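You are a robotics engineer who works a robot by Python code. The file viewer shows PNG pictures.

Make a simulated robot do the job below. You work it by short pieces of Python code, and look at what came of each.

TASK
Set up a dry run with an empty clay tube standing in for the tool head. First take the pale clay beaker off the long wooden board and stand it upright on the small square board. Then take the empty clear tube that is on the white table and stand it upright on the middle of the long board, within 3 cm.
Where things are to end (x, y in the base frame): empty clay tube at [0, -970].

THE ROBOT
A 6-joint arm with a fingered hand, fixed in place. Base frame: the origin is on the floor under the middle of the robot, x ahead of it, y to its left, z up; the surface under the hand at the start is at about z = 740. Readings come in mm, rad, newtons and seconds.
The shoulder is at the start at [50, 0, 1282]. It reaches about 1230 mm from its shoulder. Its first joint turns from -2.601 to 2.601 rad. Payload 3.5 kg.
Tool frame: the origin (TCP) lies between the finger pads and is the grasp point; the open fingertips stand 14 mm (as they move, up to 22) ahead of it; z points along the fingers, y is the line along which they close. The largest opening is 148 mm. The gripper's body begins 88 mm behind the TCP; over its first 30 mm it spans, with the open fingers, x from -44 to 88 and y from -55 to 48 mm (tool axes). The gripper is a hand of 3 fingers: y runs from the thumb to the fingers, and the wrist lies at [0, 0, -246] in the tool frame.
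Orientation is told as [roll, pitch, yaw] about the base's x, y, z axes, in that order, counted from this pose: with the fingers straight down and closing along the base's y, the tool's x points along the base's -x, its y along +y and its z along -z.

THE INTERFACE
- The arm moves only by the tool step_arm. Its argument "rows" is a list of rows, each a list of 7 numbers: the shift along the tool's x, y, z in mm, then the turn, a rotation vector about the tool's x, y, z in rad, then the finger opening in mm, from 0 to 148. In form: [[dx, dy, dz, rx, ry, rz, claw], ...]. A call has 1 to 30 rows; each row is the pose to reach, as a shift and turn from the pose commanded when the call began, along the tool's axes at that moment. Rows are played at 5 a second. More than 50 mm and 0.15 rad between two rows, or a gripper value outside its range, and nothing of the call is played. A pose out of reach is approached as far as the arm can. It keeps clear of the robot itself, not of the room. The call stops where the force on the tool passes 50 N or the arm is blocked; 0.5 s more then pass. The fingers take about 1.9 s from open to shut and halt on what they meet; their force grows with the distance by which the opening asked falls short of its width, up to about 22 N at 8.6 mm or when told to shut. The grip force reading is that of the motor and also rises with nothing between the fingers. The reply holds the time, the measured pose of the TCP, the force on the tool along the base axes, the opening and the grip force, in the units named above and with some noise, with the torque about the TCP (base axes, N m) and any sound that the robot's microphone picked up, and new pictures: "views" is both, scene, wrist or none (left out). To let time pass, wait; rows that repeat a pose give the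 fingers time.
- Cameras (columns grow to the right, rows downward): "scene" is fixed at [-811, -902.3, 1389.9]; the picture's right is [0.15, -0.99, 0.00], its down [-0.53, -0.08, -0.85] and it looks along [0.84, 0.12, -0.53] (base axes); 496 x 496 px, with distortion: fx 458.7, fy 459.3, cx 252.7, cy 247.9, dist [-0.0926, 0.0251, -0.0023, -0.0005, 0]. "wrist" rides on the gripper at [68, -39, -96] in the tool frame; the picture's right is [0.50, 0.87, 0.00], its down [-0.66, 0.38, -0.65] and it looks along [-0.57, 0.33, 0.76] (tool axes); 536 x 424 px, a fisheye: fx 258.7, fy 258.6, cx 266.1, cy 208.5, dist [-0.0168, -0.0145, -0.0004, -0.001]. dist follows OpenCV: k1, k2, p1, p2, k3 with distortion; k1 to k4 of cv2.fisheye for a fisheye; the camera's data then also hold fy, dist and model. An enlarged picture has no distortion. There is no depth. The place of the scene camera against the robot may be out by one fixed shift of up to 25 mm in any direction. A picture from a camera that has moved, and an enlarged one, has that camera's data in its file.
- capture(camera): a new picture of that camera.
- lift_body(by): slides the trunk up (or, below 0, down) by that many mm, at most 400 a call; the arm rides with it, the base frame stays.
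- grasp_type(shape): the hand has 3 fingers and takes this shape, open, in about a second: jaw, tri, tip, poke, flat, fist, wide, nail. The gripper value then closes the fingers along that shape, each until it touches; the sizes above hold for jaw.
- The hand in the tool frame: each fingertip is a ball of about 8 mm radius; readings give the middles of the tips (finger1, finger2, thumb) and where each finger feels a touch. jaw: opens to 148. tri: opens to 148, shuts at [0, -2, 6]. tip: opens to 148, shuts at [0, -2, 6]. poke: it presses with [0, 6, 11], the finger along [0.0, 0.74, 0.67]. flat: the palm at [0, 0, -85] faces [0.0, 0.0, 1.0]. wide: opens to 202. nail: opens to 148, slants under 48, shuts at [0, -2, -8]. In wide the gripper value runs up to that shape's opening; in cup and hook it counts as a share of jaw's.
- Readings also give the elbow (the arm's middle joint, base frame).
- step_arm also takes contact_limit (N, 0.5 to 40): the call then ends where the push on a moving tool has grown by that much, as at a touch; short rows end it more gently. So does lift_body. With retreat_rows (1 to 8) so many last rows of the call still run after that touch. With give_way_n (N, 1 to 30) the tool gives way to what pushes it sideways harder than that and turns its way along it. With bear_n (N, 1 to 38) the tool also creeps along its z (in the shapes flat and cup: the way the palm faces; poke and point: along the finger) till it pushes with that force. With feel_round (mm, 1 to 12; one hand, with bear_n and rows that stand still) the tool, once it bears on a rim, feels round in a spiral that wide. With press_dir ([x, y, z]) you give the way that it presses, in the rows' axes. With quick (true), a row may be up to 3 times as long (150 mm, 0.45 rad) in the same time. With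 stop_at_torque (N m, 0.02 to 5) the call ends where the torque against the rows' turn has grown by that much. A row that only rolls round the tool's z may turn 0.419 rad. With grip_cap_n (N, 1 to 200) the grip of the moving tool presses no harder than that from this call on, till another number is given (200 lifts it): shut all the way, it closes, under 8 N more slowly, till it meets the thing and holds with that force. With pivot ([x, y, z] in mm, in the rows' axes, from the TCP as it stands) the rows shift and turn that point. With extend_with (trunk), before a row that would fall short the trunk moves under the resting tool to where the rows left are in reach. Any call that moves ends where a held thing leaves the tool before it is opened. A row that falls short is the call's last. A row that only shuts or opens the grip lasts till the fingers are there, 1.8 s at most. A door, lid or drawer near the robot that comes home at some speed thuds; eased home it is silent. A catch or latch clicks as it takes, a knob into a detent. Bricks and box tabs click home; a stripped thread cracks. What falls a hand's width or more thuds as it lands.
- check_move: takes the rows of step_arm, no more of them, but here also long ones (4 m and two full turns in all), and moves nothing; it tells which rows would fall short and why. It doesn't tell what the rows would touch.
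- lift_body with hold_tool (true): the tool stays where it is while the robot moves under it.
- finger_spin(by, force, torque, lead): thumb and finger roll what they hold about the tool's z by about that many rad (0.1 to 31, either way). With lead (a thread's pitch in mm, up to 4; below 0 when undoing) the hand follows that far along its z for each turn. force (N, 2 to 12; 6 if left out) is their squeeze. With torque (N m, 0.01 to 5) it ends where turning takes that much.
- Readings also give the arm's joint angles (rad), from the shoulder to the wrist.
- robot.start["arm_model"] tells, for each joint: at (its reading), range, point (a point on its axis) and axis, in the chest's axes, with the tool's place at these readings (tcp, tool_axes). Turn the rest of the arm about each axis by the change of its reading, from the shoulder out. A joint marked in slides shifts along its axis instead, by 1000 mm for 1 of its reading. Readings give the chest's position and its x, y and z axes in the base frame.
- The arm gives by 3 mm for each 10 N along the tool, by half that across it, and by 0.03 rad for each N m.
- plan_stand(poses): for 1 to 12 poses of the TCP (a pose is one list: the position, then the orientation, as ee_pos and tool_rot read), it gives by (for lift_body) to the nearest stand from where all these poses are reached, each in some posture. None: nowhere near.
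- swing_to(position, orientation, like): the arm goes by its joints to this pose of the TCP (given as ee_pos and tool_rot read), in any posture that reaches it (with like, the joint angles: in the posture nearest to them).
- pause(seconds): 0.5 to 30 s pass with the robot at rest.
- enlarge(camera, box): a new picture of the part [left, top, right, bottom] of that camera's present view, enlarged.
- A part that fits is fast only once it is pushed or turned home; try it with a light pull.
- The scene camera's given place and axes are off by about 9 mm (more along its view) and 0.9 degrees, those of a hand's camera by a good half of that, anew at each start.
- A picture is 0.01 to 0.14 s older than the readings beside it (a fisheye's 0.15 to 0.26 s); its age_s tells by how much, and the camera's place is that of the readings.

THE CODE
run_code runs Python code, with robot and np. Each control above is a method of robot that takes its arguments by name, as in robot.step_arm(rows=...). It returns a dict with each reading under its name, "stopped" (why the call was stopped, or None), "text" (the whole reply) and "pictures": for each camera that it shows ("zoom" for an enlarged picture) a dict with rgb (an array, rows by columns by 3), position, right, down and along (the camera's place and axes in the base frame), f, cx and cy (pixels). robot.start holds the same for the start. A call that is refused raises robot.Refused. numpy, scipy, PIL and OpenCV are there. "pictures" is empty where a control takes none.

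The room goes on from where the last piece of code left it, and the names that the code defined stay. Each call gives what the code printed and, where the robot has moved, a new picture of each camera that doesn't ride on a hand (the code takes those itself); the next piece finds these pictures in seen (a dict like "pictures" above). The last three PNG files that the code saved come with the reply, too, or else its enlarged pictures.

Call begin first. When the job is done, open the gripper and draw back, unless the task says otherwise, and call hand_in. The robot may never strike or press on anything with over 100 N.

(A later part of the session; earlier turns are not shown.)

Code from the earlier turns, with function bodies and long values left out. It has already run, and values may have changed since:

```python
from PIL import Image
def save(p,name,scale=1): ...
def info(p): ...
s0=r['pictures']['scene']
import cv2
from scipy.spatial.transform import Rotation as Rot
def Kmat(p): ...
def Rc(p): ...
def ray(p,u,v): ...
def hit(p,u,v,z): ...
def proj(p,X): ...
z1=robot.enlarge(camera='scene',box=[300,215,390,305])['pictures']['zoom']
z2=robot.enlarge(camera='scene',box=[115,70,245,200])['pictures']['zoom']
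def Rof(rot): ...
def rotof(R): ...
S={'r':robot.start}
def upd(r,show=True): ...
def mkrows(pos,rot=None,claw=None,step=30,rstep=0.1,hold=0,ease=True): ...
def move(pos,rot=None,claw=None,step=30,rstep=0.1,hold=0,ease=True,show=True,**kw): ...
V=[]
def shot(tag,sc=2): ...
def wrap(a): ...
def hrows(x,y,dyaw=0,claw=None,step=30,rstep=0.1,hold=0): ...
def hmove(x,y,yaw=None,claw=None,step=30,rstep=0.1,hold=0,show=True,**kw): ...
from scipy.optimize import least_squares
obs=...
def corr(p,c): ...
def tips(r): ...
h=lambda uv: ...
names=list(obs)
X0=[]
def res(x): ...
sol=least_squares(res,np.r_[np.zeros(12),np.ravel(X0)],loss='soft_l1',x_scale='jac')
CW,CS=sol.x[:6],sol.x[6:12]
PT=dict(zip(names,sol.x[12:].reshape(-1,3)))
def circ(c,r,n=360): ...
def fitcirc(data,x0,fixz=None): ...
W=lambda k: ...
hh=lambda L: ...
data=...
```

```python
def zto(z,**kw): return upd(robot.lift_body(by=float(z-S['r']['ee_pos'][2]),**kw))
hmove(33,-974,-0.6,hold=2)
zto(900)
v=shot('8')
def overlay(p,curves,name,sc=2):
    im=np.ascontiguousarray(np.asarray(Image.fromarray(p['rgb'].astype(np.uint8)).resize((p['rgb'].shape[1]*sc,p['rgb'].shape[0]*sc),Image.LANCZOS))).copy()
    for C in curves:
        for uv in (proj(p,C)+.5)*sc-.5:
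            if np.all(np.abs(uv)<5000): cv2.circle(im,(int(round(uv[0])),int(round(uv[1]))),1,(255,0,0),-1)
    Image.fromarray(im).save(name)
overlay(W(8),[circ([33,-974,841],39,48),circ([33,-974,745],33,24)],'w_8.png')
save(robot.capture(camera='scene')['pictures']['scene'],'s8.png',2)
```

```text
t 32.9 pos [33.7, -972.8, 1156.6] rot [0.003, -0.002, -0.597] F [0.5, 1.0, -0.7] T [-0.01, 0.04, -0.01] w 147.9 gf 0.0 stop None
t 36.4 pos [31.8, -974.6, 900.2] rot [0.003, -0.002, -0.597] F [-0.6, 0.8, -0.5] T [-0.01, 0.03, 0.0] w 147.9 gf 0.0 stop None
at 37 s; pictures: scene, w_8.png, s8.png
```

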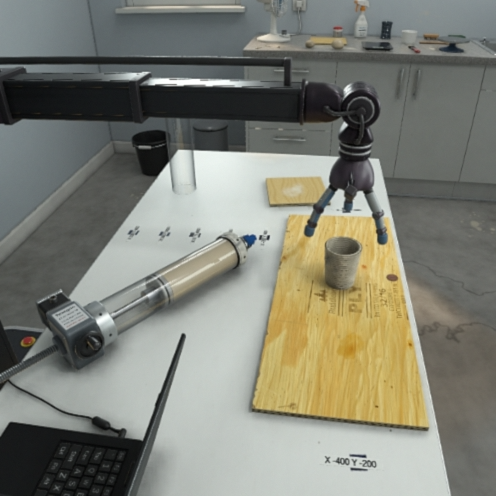

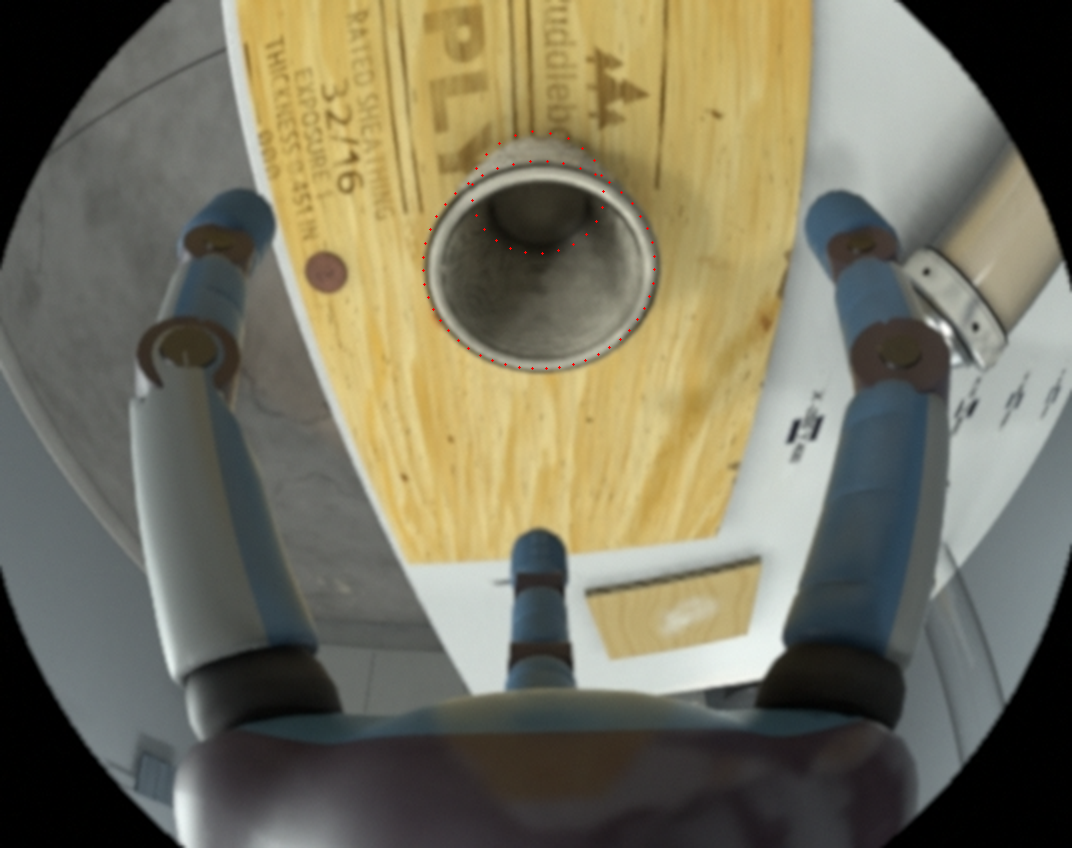

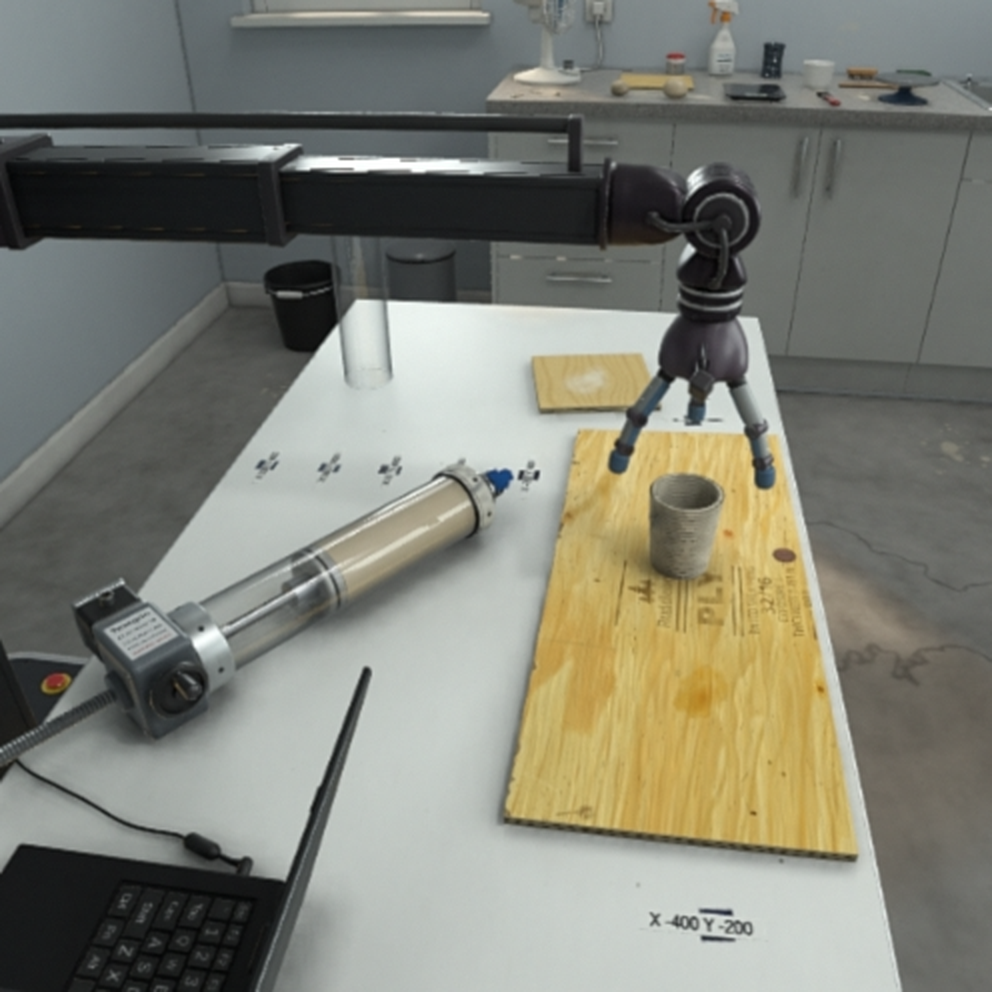

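```python
def grip(w,n=3,**kw):
    S['claw']=w; return upd(robot.step_arm(rows=[[0,0,0,0,0,0,w]]*n,**kw))
r=grip(78); print(r['fingertips'])
z=robot.enlarge(camera='scene',box=[295,160,415,300])['pictures']['zoom']; save(z,'z1.png',2)
v=shot('9')
print('rim',*fitcirc([(W(8),hh([(424,268),(660,268),(542,161),(542,375),(455,195),(630,195)])),(corr(z1,CS),[(135,163),(340,180),(232,118),(240,226)])],[33,-974,841,39]))
r=grip(115); print(r['fingertips'])
```

```text
t 39.1 pos [31.8, -975.0, 900.2] rot [0.003, -0.002, -0.597] F [-0.6, -0.2, -0.8] T [-0.03, 0.01, 0.02] w 78.0 gf 0.2 stop None
[[39.9, 23.1, 5.1], [-39.7, 23.0, 5.9], [0.4, -47.8, 5.5]]
rim [  35.  -973.4  838.5   40.1] [-0.2  0.8  0.3  1.8  0.1  0.9 -1.5  0.1 -1.5 -0.7]
t 41.2 pos [31.8, -974.9, 900.2] rot [0.003, -0.002, -0.597] F [0.1, -0.6, 0.1] T [0.01, -0.02, 0.0] w 114.1 gf 0.1 stop None
[[57.2, 32.0, 6.1], [-56.9, 32.1, 5.8], [0.4, -64.8, 6.0]]
at 41 s; pictures: scene, z1.png, w_9.png
```

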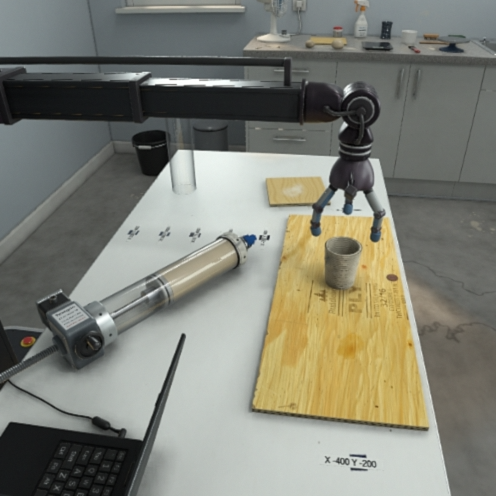

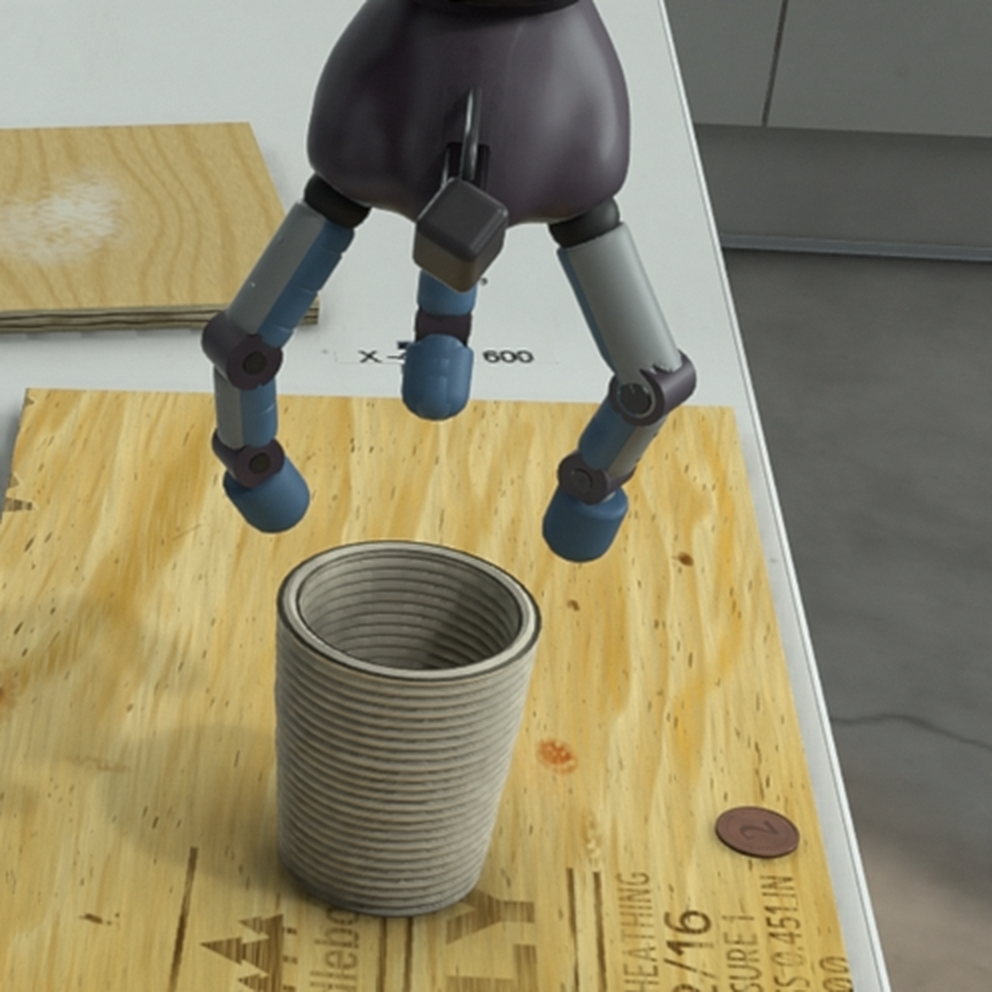

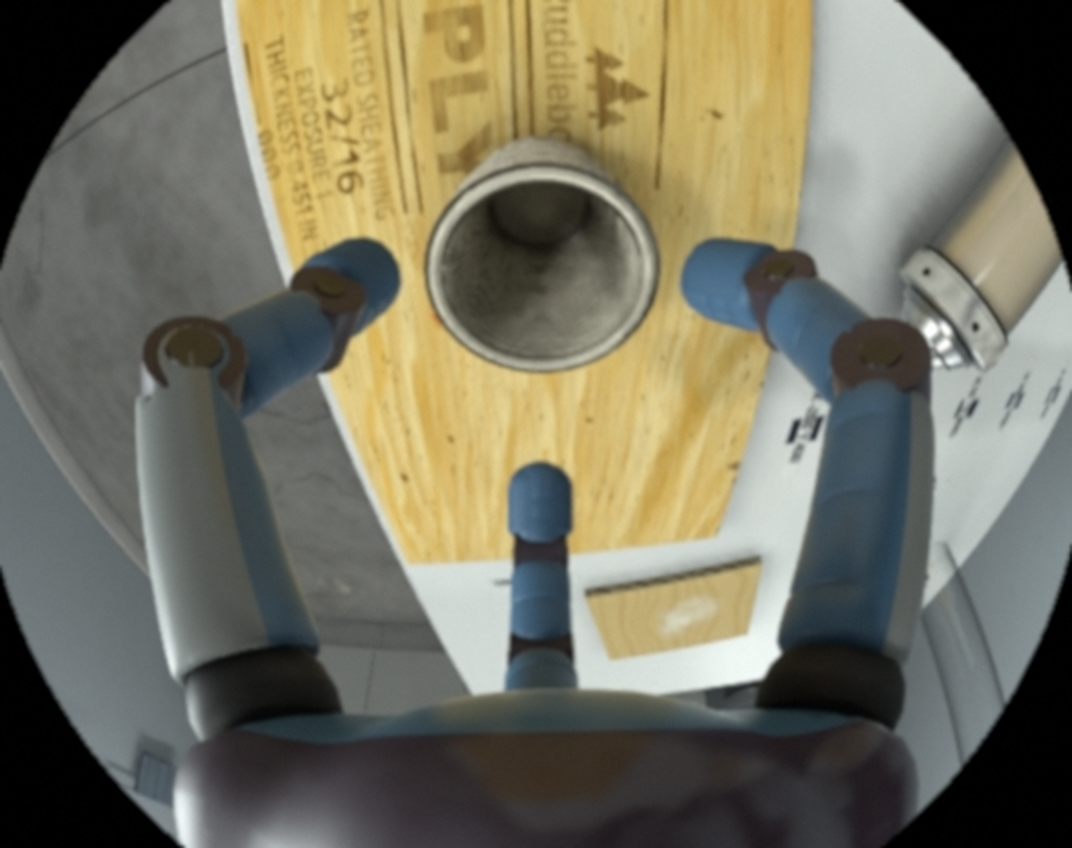

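```python
hmove(34.3,-973.3,None,hold=2)
zto(818,contact_limit=5)
r=upd(robot.pause(seconds=1.5)); F0=np.array(r['ft_force'])
v=shot('10')
r=grip(90,2)
r=grip(0,6,grip_cap_n=7); print(r['text'])
v=shot('11')
z=robot.enlarge(camera='scene',box=[285,185,405,305])['pictures']['zoom']; save(z,'z1.png',2)
```

```text
t 42.1 pos [36.3, -972.7, 900.3] rot [0.003, -0.002, -0.597] F [0.3, 0.1, 0.3] T [-0.04, -0.03, 0.0] w 114.1 gf 0.1 stop None
t 47.8 pos [36.4, -973.2, 818.5] rot [0.003, -0.002, -0.597] F [0.1, 0.6, -0.6] T [-0.05, 0.05, -0.01] w 114.1 gf 0.2 stop None
t 49.2 pos [36.4, -973.2, 818.4] rot [0.003, -0.002, -0.597] F [-0.1, -0.3, 0.3] T [-0.01, -0.04, 0.03] w 114.1 gf 0.1 stop None
t 51.4 pos [36.4, -973.2, 818.4] rot [0.003, -0.002, -0.597] F [-0.9, 0.6, -0.6] T [0.03, 0.0, -0.01] w 89.2 gf 0.1 stop None
t 53.6 pos [36.4, -973.4, 818.3] rot [0.003, -0.002, -0.597] F [-0.2, 0.1, -0.8] T [0.02, 0.01, -0.01] w 63.4 gf 7.4 stop None
time_s: 53.6
ee_pos: [36.4, -973.4, 818.3]
tool_rot: [0.003, -0.002, -0.597]
ft_force: [-0.2, 0.1, -0.8]
mean force: [0.04, 0.02, 0.14]
ft_torque: [0.02, 0.01, -0.01]
grip_width: 63.4
gripper_force: 7.4
shape: jaw
fingertips: [[35.1, 19.7, 6.3], [-33.6, 19.6, 6.1], [0.5, -39.1, 5.7]]
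touch: [[31.5, 15.5, 4.4], [-29.2, 18.1, 5.2], [-1.1, -34.4, 4.7]]
joint angles: [1.587, 0.0, 0.257, 0.278, 0.003, -1.573, -2.559]
elbow: [34.9, -873.1, 1064.2]
joints allow a turn about the tool's z of: [5.411, -0.349]
trunk travel left (down, up): [-578.0, 392.0]
chest position: [-1.0, -0.6, 1063.5]
chest axes: [[1.0, 0.0, 0.0001], [0.0, 1.0, 0.0003], [-0.0001, -0.0003, 1.0]]
at 54 s; pictures: scene, w_10.png, w_11.png, z1.png
```

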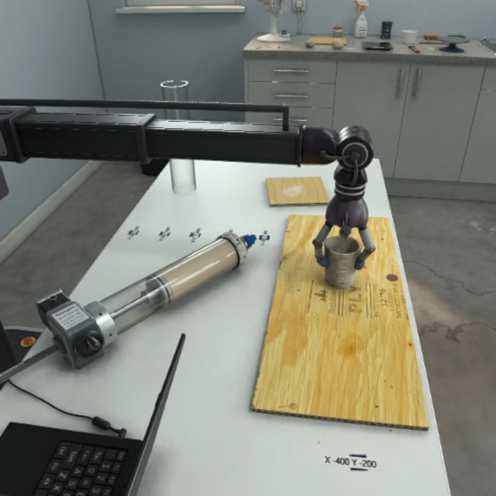

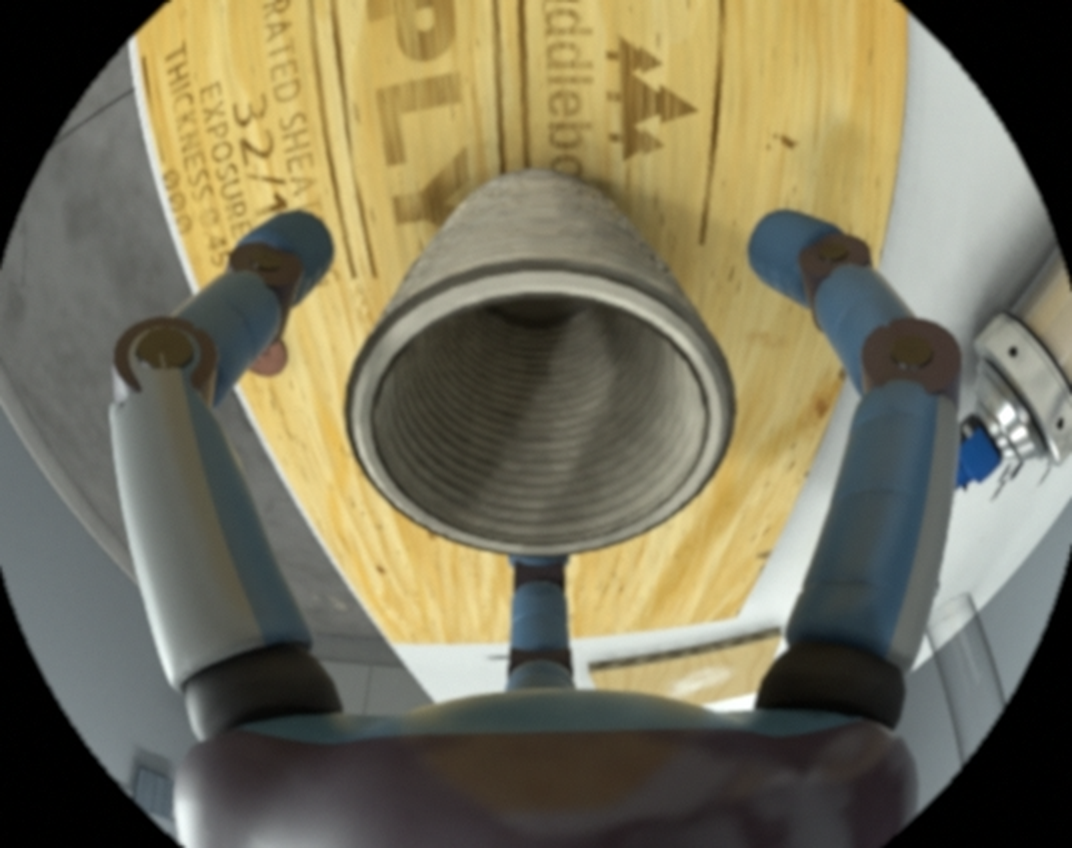

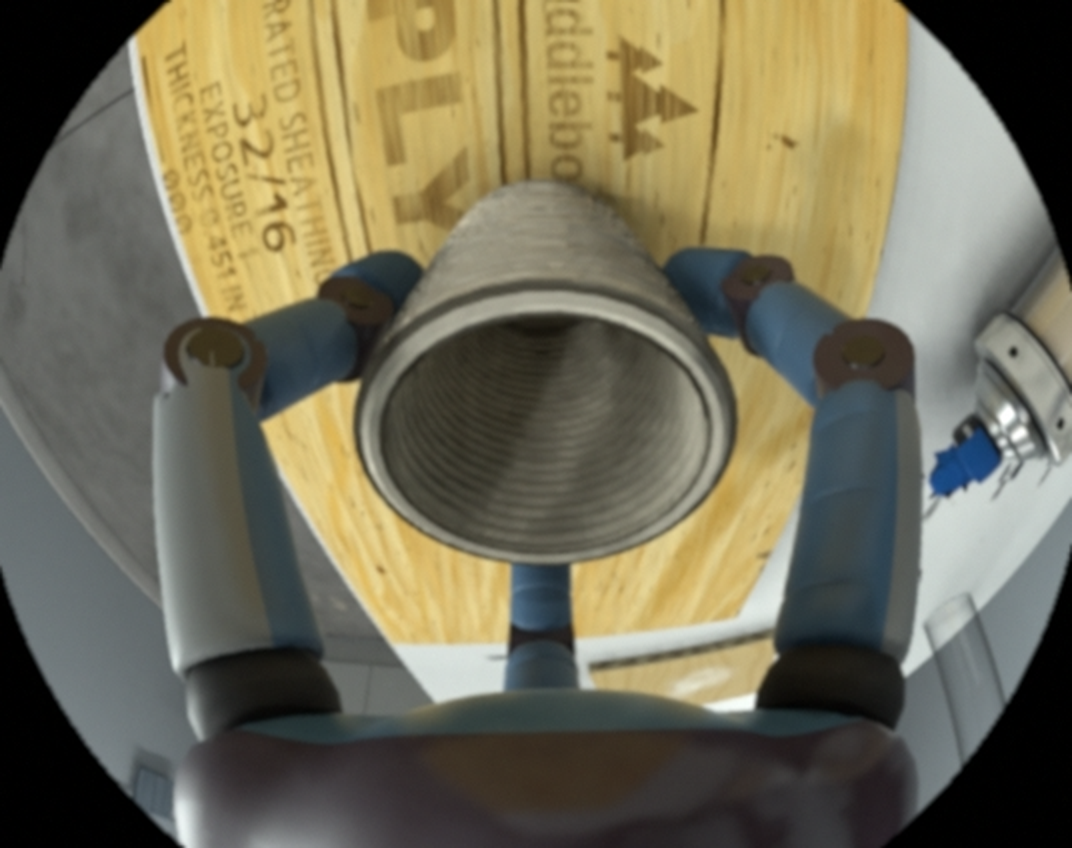

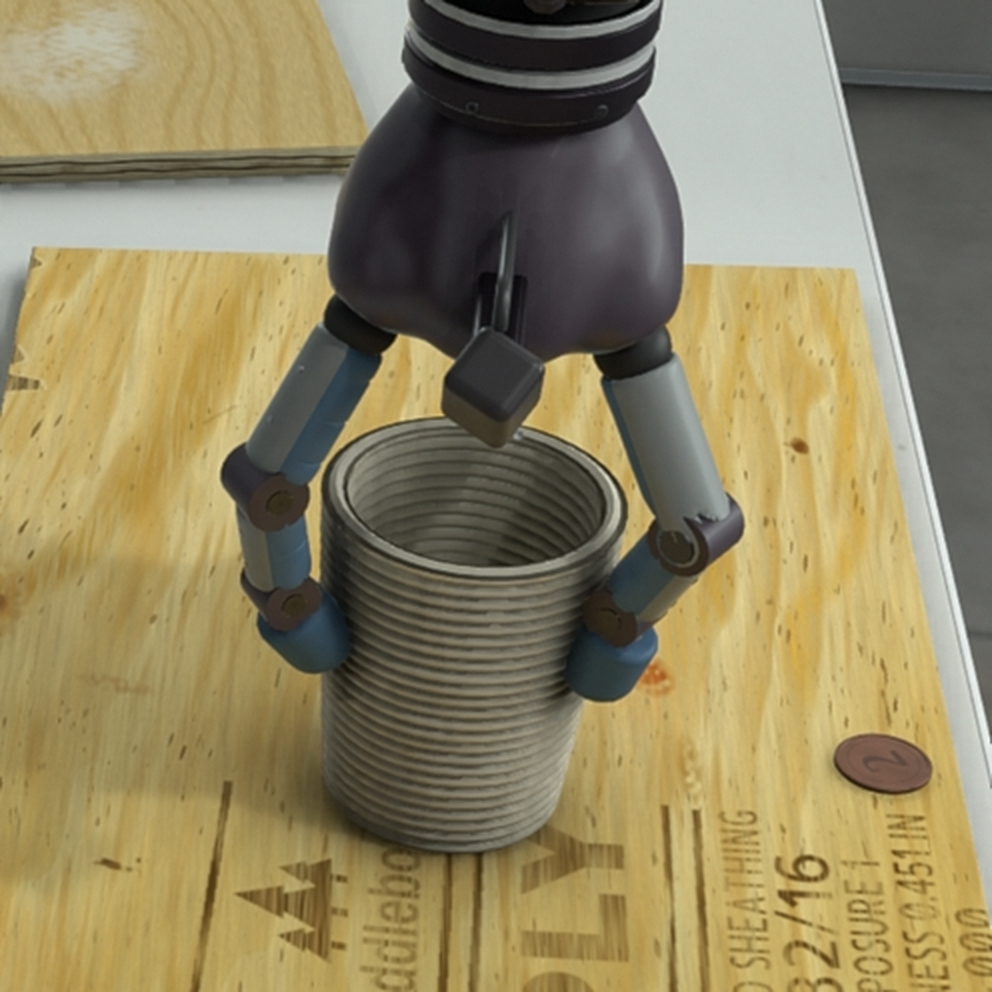

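```python
ZG=S['r']['ee_pos'][2]
upd(robot.lift_body(by=15,contact_limit=15))
r=upd(robot.pause(seconds=1.5)); print(r['text'])
upd(robot.lift_body(by=55))
r=upd(robot.pause(seconds=1.5)); print(r.get('mean force'),r.get('touch'))
v=shot('12')
z=robot.enlarge(camera='scene',box=[285,170,405,290])['pictures']['zoom']; save(z,'z1.png',2)
```

```text
t 55.7 pos [37.1, -972.0, 832.7] rot [0.003, -0.002, -0.597] F [0.1, -0.9, -1.1] T [-0.03, -0.01, -0.02] w 63.4 gf 7.3 stop None
t 57.2 pos [37.1, -972.0, 832.7] rot [0.003, -0.002, -0.597] F [0.5, 0.8, -1.5] T [0.0, 0.01, 0.02] w 62.9 gf 6.6 stop None
time_s: 57.2
ee_pos: [37.1, -972.0, 832.7]
tool_rot: [0.003, -0.002, -0.597]
ft_force: [0.5, 0.8, -1.5]
mean force: [0.1, 0.08, -1.51]
ft_torque: [0.0, 0.01, 0.02]
grip_width: 62.9
gripper_force: 6.6
shape: jaw
fingertips: [[35.1, 19.7, 6.3], [-33.6, 19.6, 6.1], [0.0, -39.7, 6.0]]
touch: [[30.9, 15.3, 4.9], [-29.6, 17.8, 5.0], [-0.6, -33.5, 4.9]]
joint angles: [1.587, 0.0, 0.257, 0.278, 0.003, -1.573, -2.559]
elbow: [37.5, -871.7, 1077.7]
trunk travel left (down, up): [-593.0, 377.0]
chest position: [-1.7, -0.2, 1079.0]
chest axes: [[1.0, 0.0, 0.0001], [0.0, 1.0, 0.0003], [-0.0001, -0.0003, 1.0]]
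t 58.4 pos [36.7, -971.4, 887.6] rot [0.003, -0.002, -0.597] F [0.5, 0.0, -0.7] T [-0.09, -0.02, 0.01] w 62.9 gf 6.4 stop None
t 59.9 pos [36.6, -971.4, 887.5] rot [0.003, -0.002, -0.597] F [-0.5, 0.7, -1.9] T [-0.01, -0.01, -0.01] w 62.9 gf 7.0 stop None
[0.16, -0.04, -1.42] [[31.2, 16.1, 6.1], [-28.4, 18.1, 4.8], [-1.2, -34.6, 5.0]]
at 60 s; pictures: scene, w_12.png, z1.png
```

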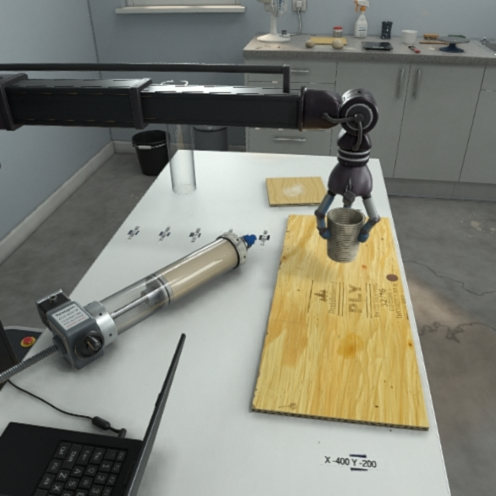

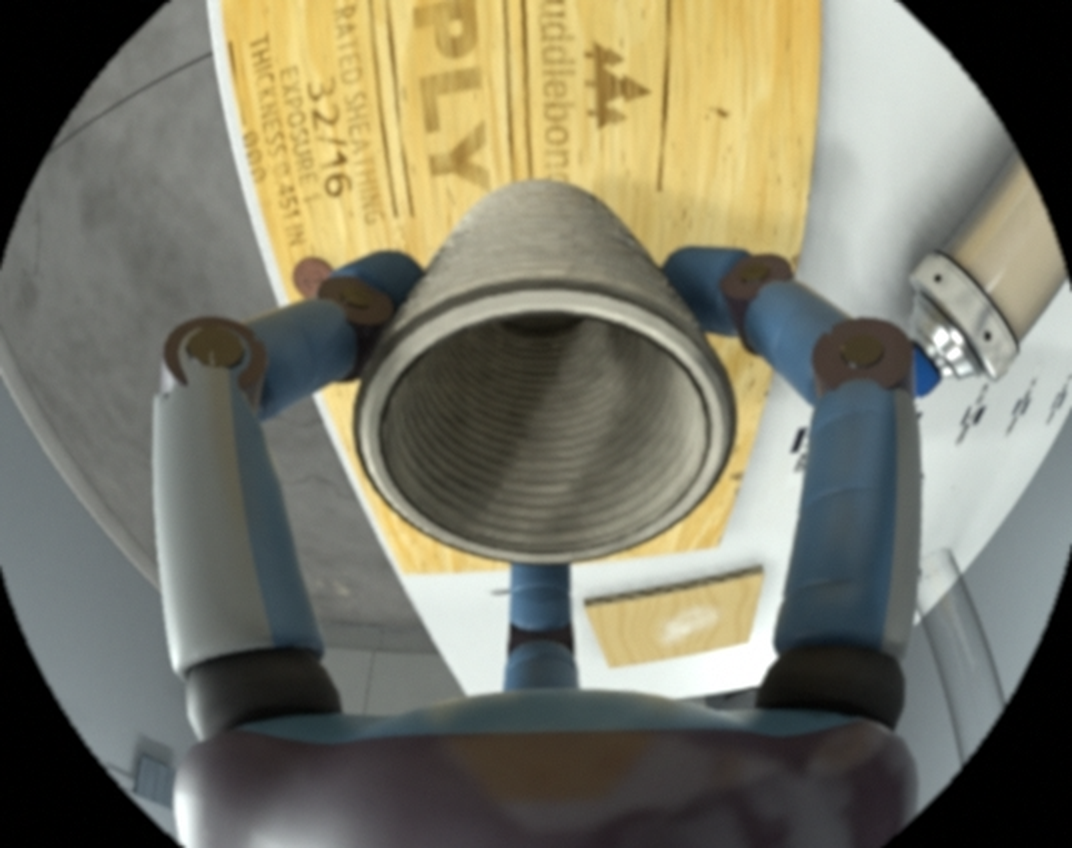

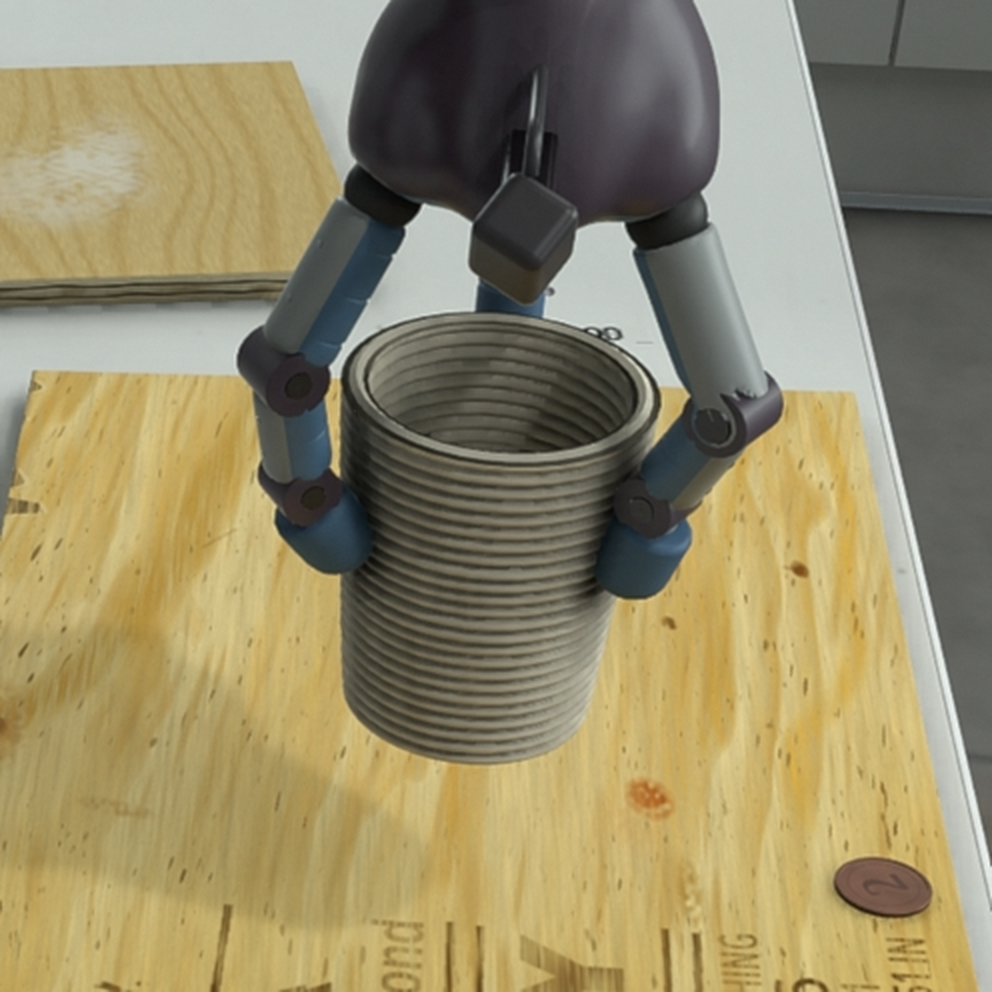

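```python
hmove(300,-915,None,step=22,hold=1)
hmove(487,-849,None,step=18,hold=2)
v=shot('13')
overlay(W(len(V)-1),[np.array([PT[k] for k in('s1','s2','s3','s4')]),circ([488,-848.5,744],33,24)],'w_13.png')
z=robot.enlarge(camera='scene',box=[130,30,350,250])['pictures']['zoom']; save(z,'z1.png',2)
print(S['r']['mean force'],S['r']['touch'],S['r']['joint angles'])
```

```text
t 64.7 pos [299.0, -914.9, 887.2] rot [0.003, -0.002, -0.597] F [0.5, 0.2, -0.8] T [-0.02, -0.01, 0.02] w 63.0 gf 6.6 stop None
t 68.8 pos [488.3, -851.4, 888.3] rot [0.003, -0.002, -0.597] F [0.8, -0.3, -2.4] T [0.01, 0.0, 0.01] w 63.0 gf 6.9 stop None
[0.01, 0.06, -1.13] [[31.4, 15.4, 4.6], [-29.3, 17.5, 5.3], [-1.1, -34.1, 4.5]] [1.096, 0.0, 0.25, 0.267, 0.003, -1.571, -2.068]
at 69 s; pictures: scene, w_13.png, z1.png
```

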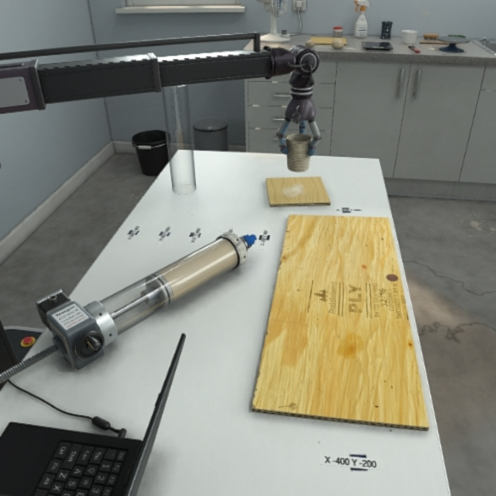

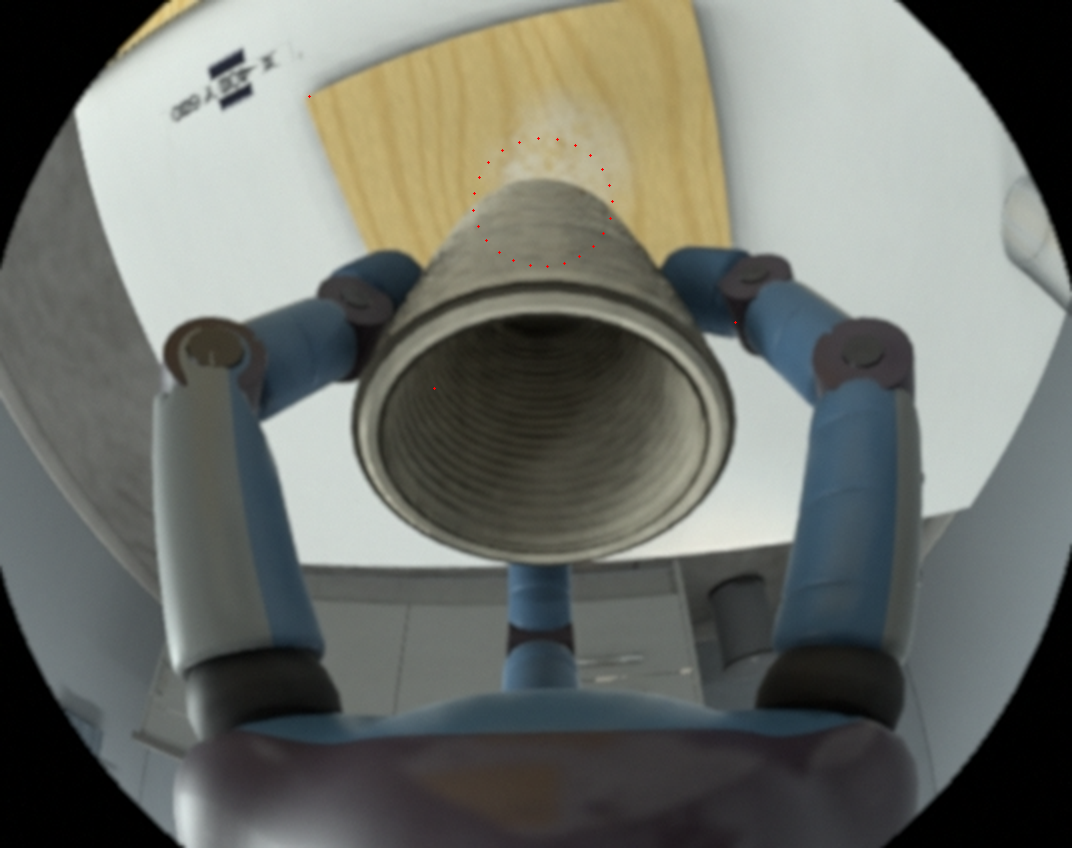

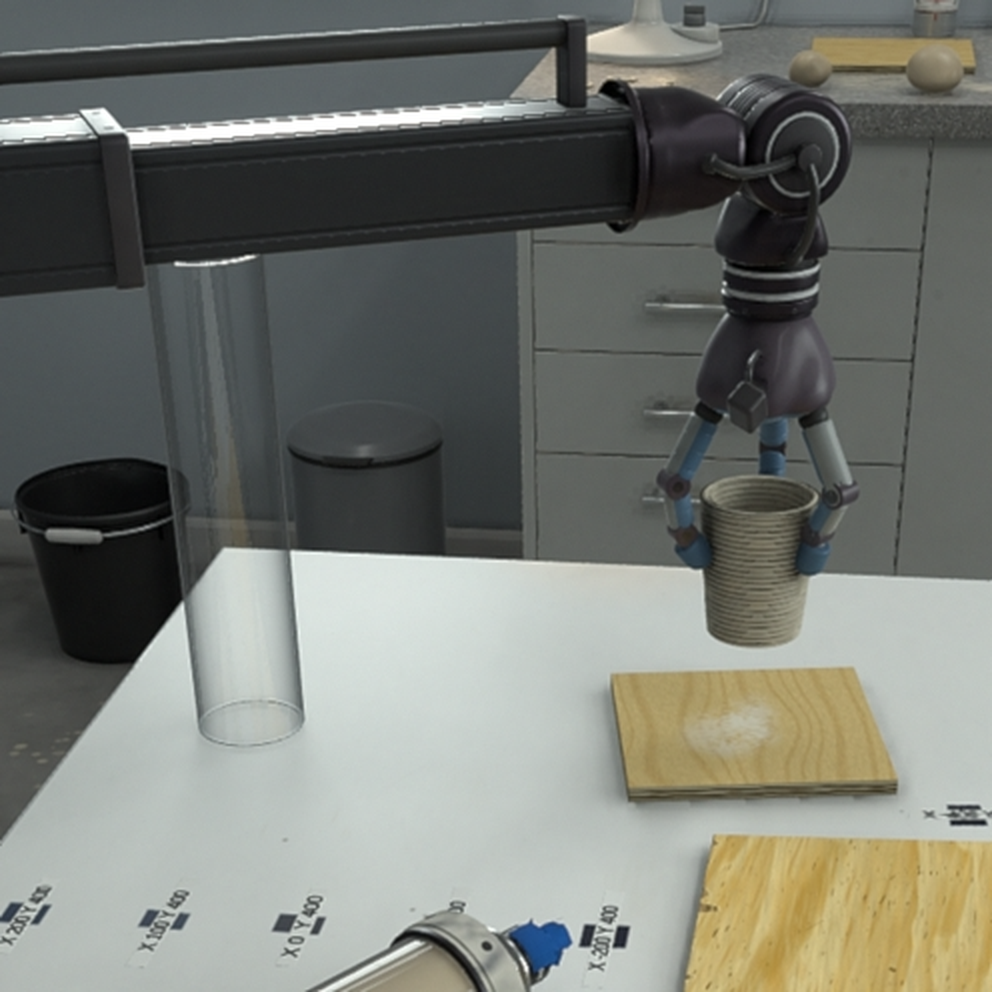

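```python
zto(ZG+10,contact_limit=4)
def settle(step=1.5,maxn=14,thr=0.3):
    for i in range(maxn):
        r=upd(robot.pause(seconds=1.0),False); fz=r['mean force'][2]
        print(i,r['ee_pos'],r['mean force'],r['grip_width'])
        if fz>thr: return True
        r=upd(robot.lift_body(by=-step,contact_limit=4),False)
        if r['stopped']: print(r['stopped'])
    return False
print(settle(thr=-0.2))
v=shot('14')
z=robot.enlarge(camera='scene',box=[250,120,350,220])['pictures']['zoom']; save(z,'z1.png',2)
```

```text
t 73.6 pos [487.1, -851.6, 828.5] rot [0.003, -0.002, -0.597] F [0.3, -0.9, -0.3] T [0.0, 0.0, -0.03] w 63.0 gf 7.2 stop None
0 [487.1, -851.6, 828.4] [0.13, 0.07, -1.31] 63.0
1 [487.3, -851.9, 826.7] [-0.24, 0.19, -1.27] 63.0
2 [488.0, -851.0, 825.4] [-0.12, -0.12, -1.49] 63.0
3 [488.0, -851.6, 822.9] [-0.1, 0.03, -1.54] 63.0
4 [487.1, -851.3, 821.7] [0.24, -0.05, -1.42] 63.0
5 [488.0, -850.4, 819.7] [0.22, 0.02, -1.62] 63.0
6 [486.5, -851.9, 818.8] [0.03, -0.18, -1.45] 63.0
7 [488.2, -850.0, 817.5] [0.25, 0.06, -1.47] 63.0
the force on the tool changed by as much as was asked; the commanded pose is now the measured one
8 [487.4, -851.0, 817.5] [-0.09, -0.2, 2.7] 63.0
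True
at 89 s; pictures: scene, w_14.png, z1.png
```

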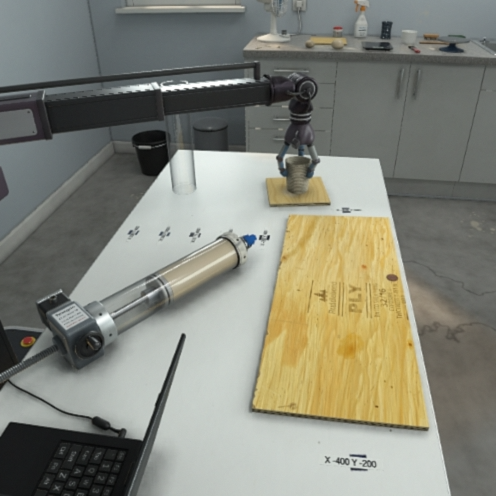

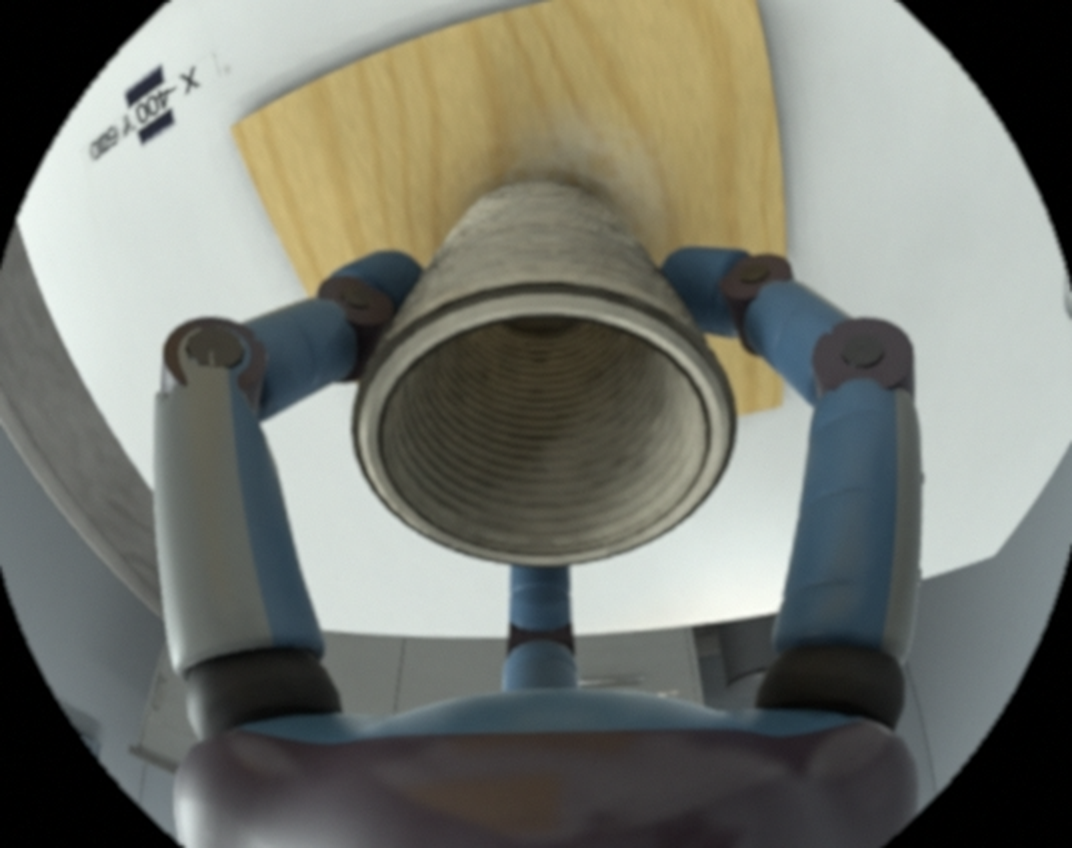

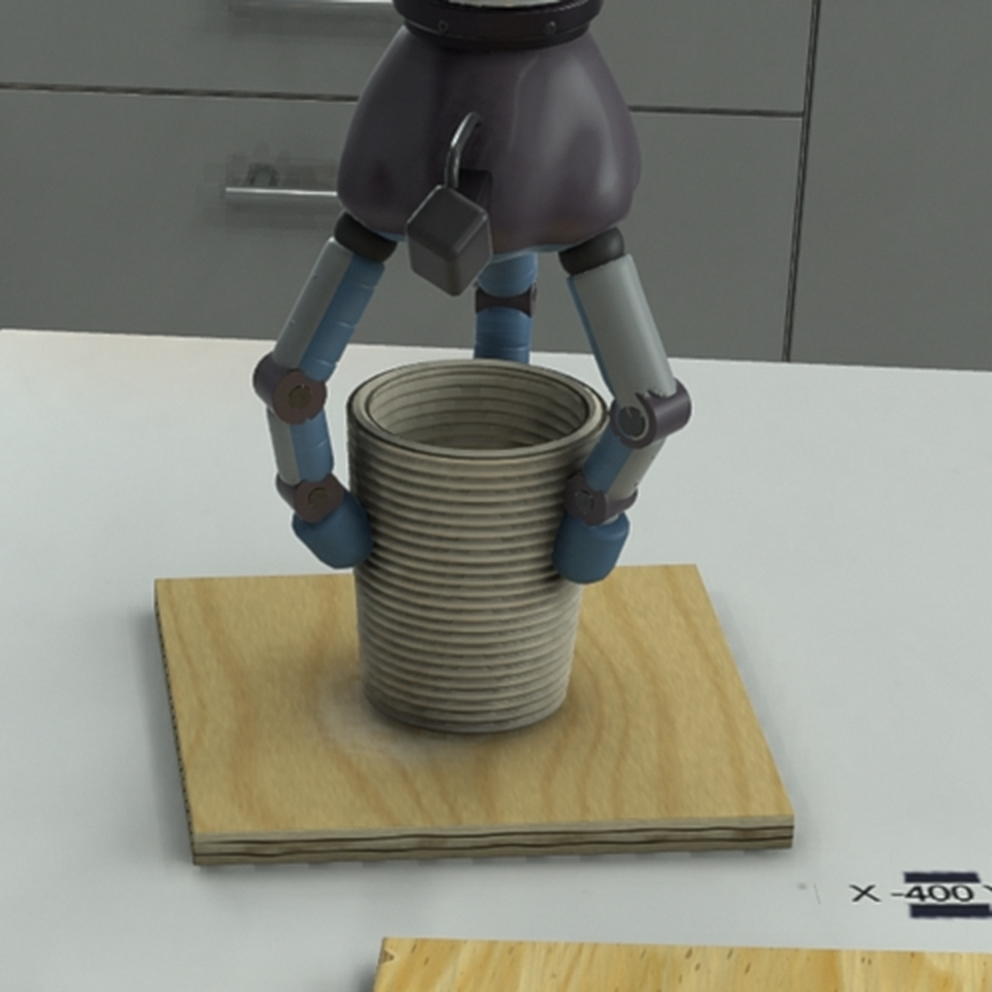

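```python
S['claw']=120
r=upd(robot.step_arm(rows=[[0,0,0,0,0,0,w] for w in (66,72,82,100,120,120)])); print(r.get('touch'))
upd(robot.lift_body(by=70,contact_limit=5))
v=shot('15')
zto(1150)
v=shot('16')
z=robot.enlarge(camera='scene',box=[250,120,350,220])['pictures']['zoom']; save(z,'z1.png',2)
```

```text
t 92.3 pos [487.4, -851.1, 817.3] rot [0.003, -0.002, -0.597] F [0.6, -0.4, 0.0] T [0.0, 0.01, -0.02] w 118.9 gf 0.0 stop None
None
t 97.2 pos [487.7, -851.2, 886.1] rot [0.003, -0.002, -0.597] F [-0.5, 0.1, 0.0] T [-0.04, -0.01, -0.02] w 118.9 gf 0.1 stop None
t 101.1 pos [486.3, -852.1, 1150.9] rot [0.003, -0.002, -0.597] F [-0.3, 0.2, -0.2] T [-0.01, 0.02, 0.01] w 118.9 gf 0.0 stop None
at 102 s; pictures: scene, w_15.png, w_16.png, z1.png
```

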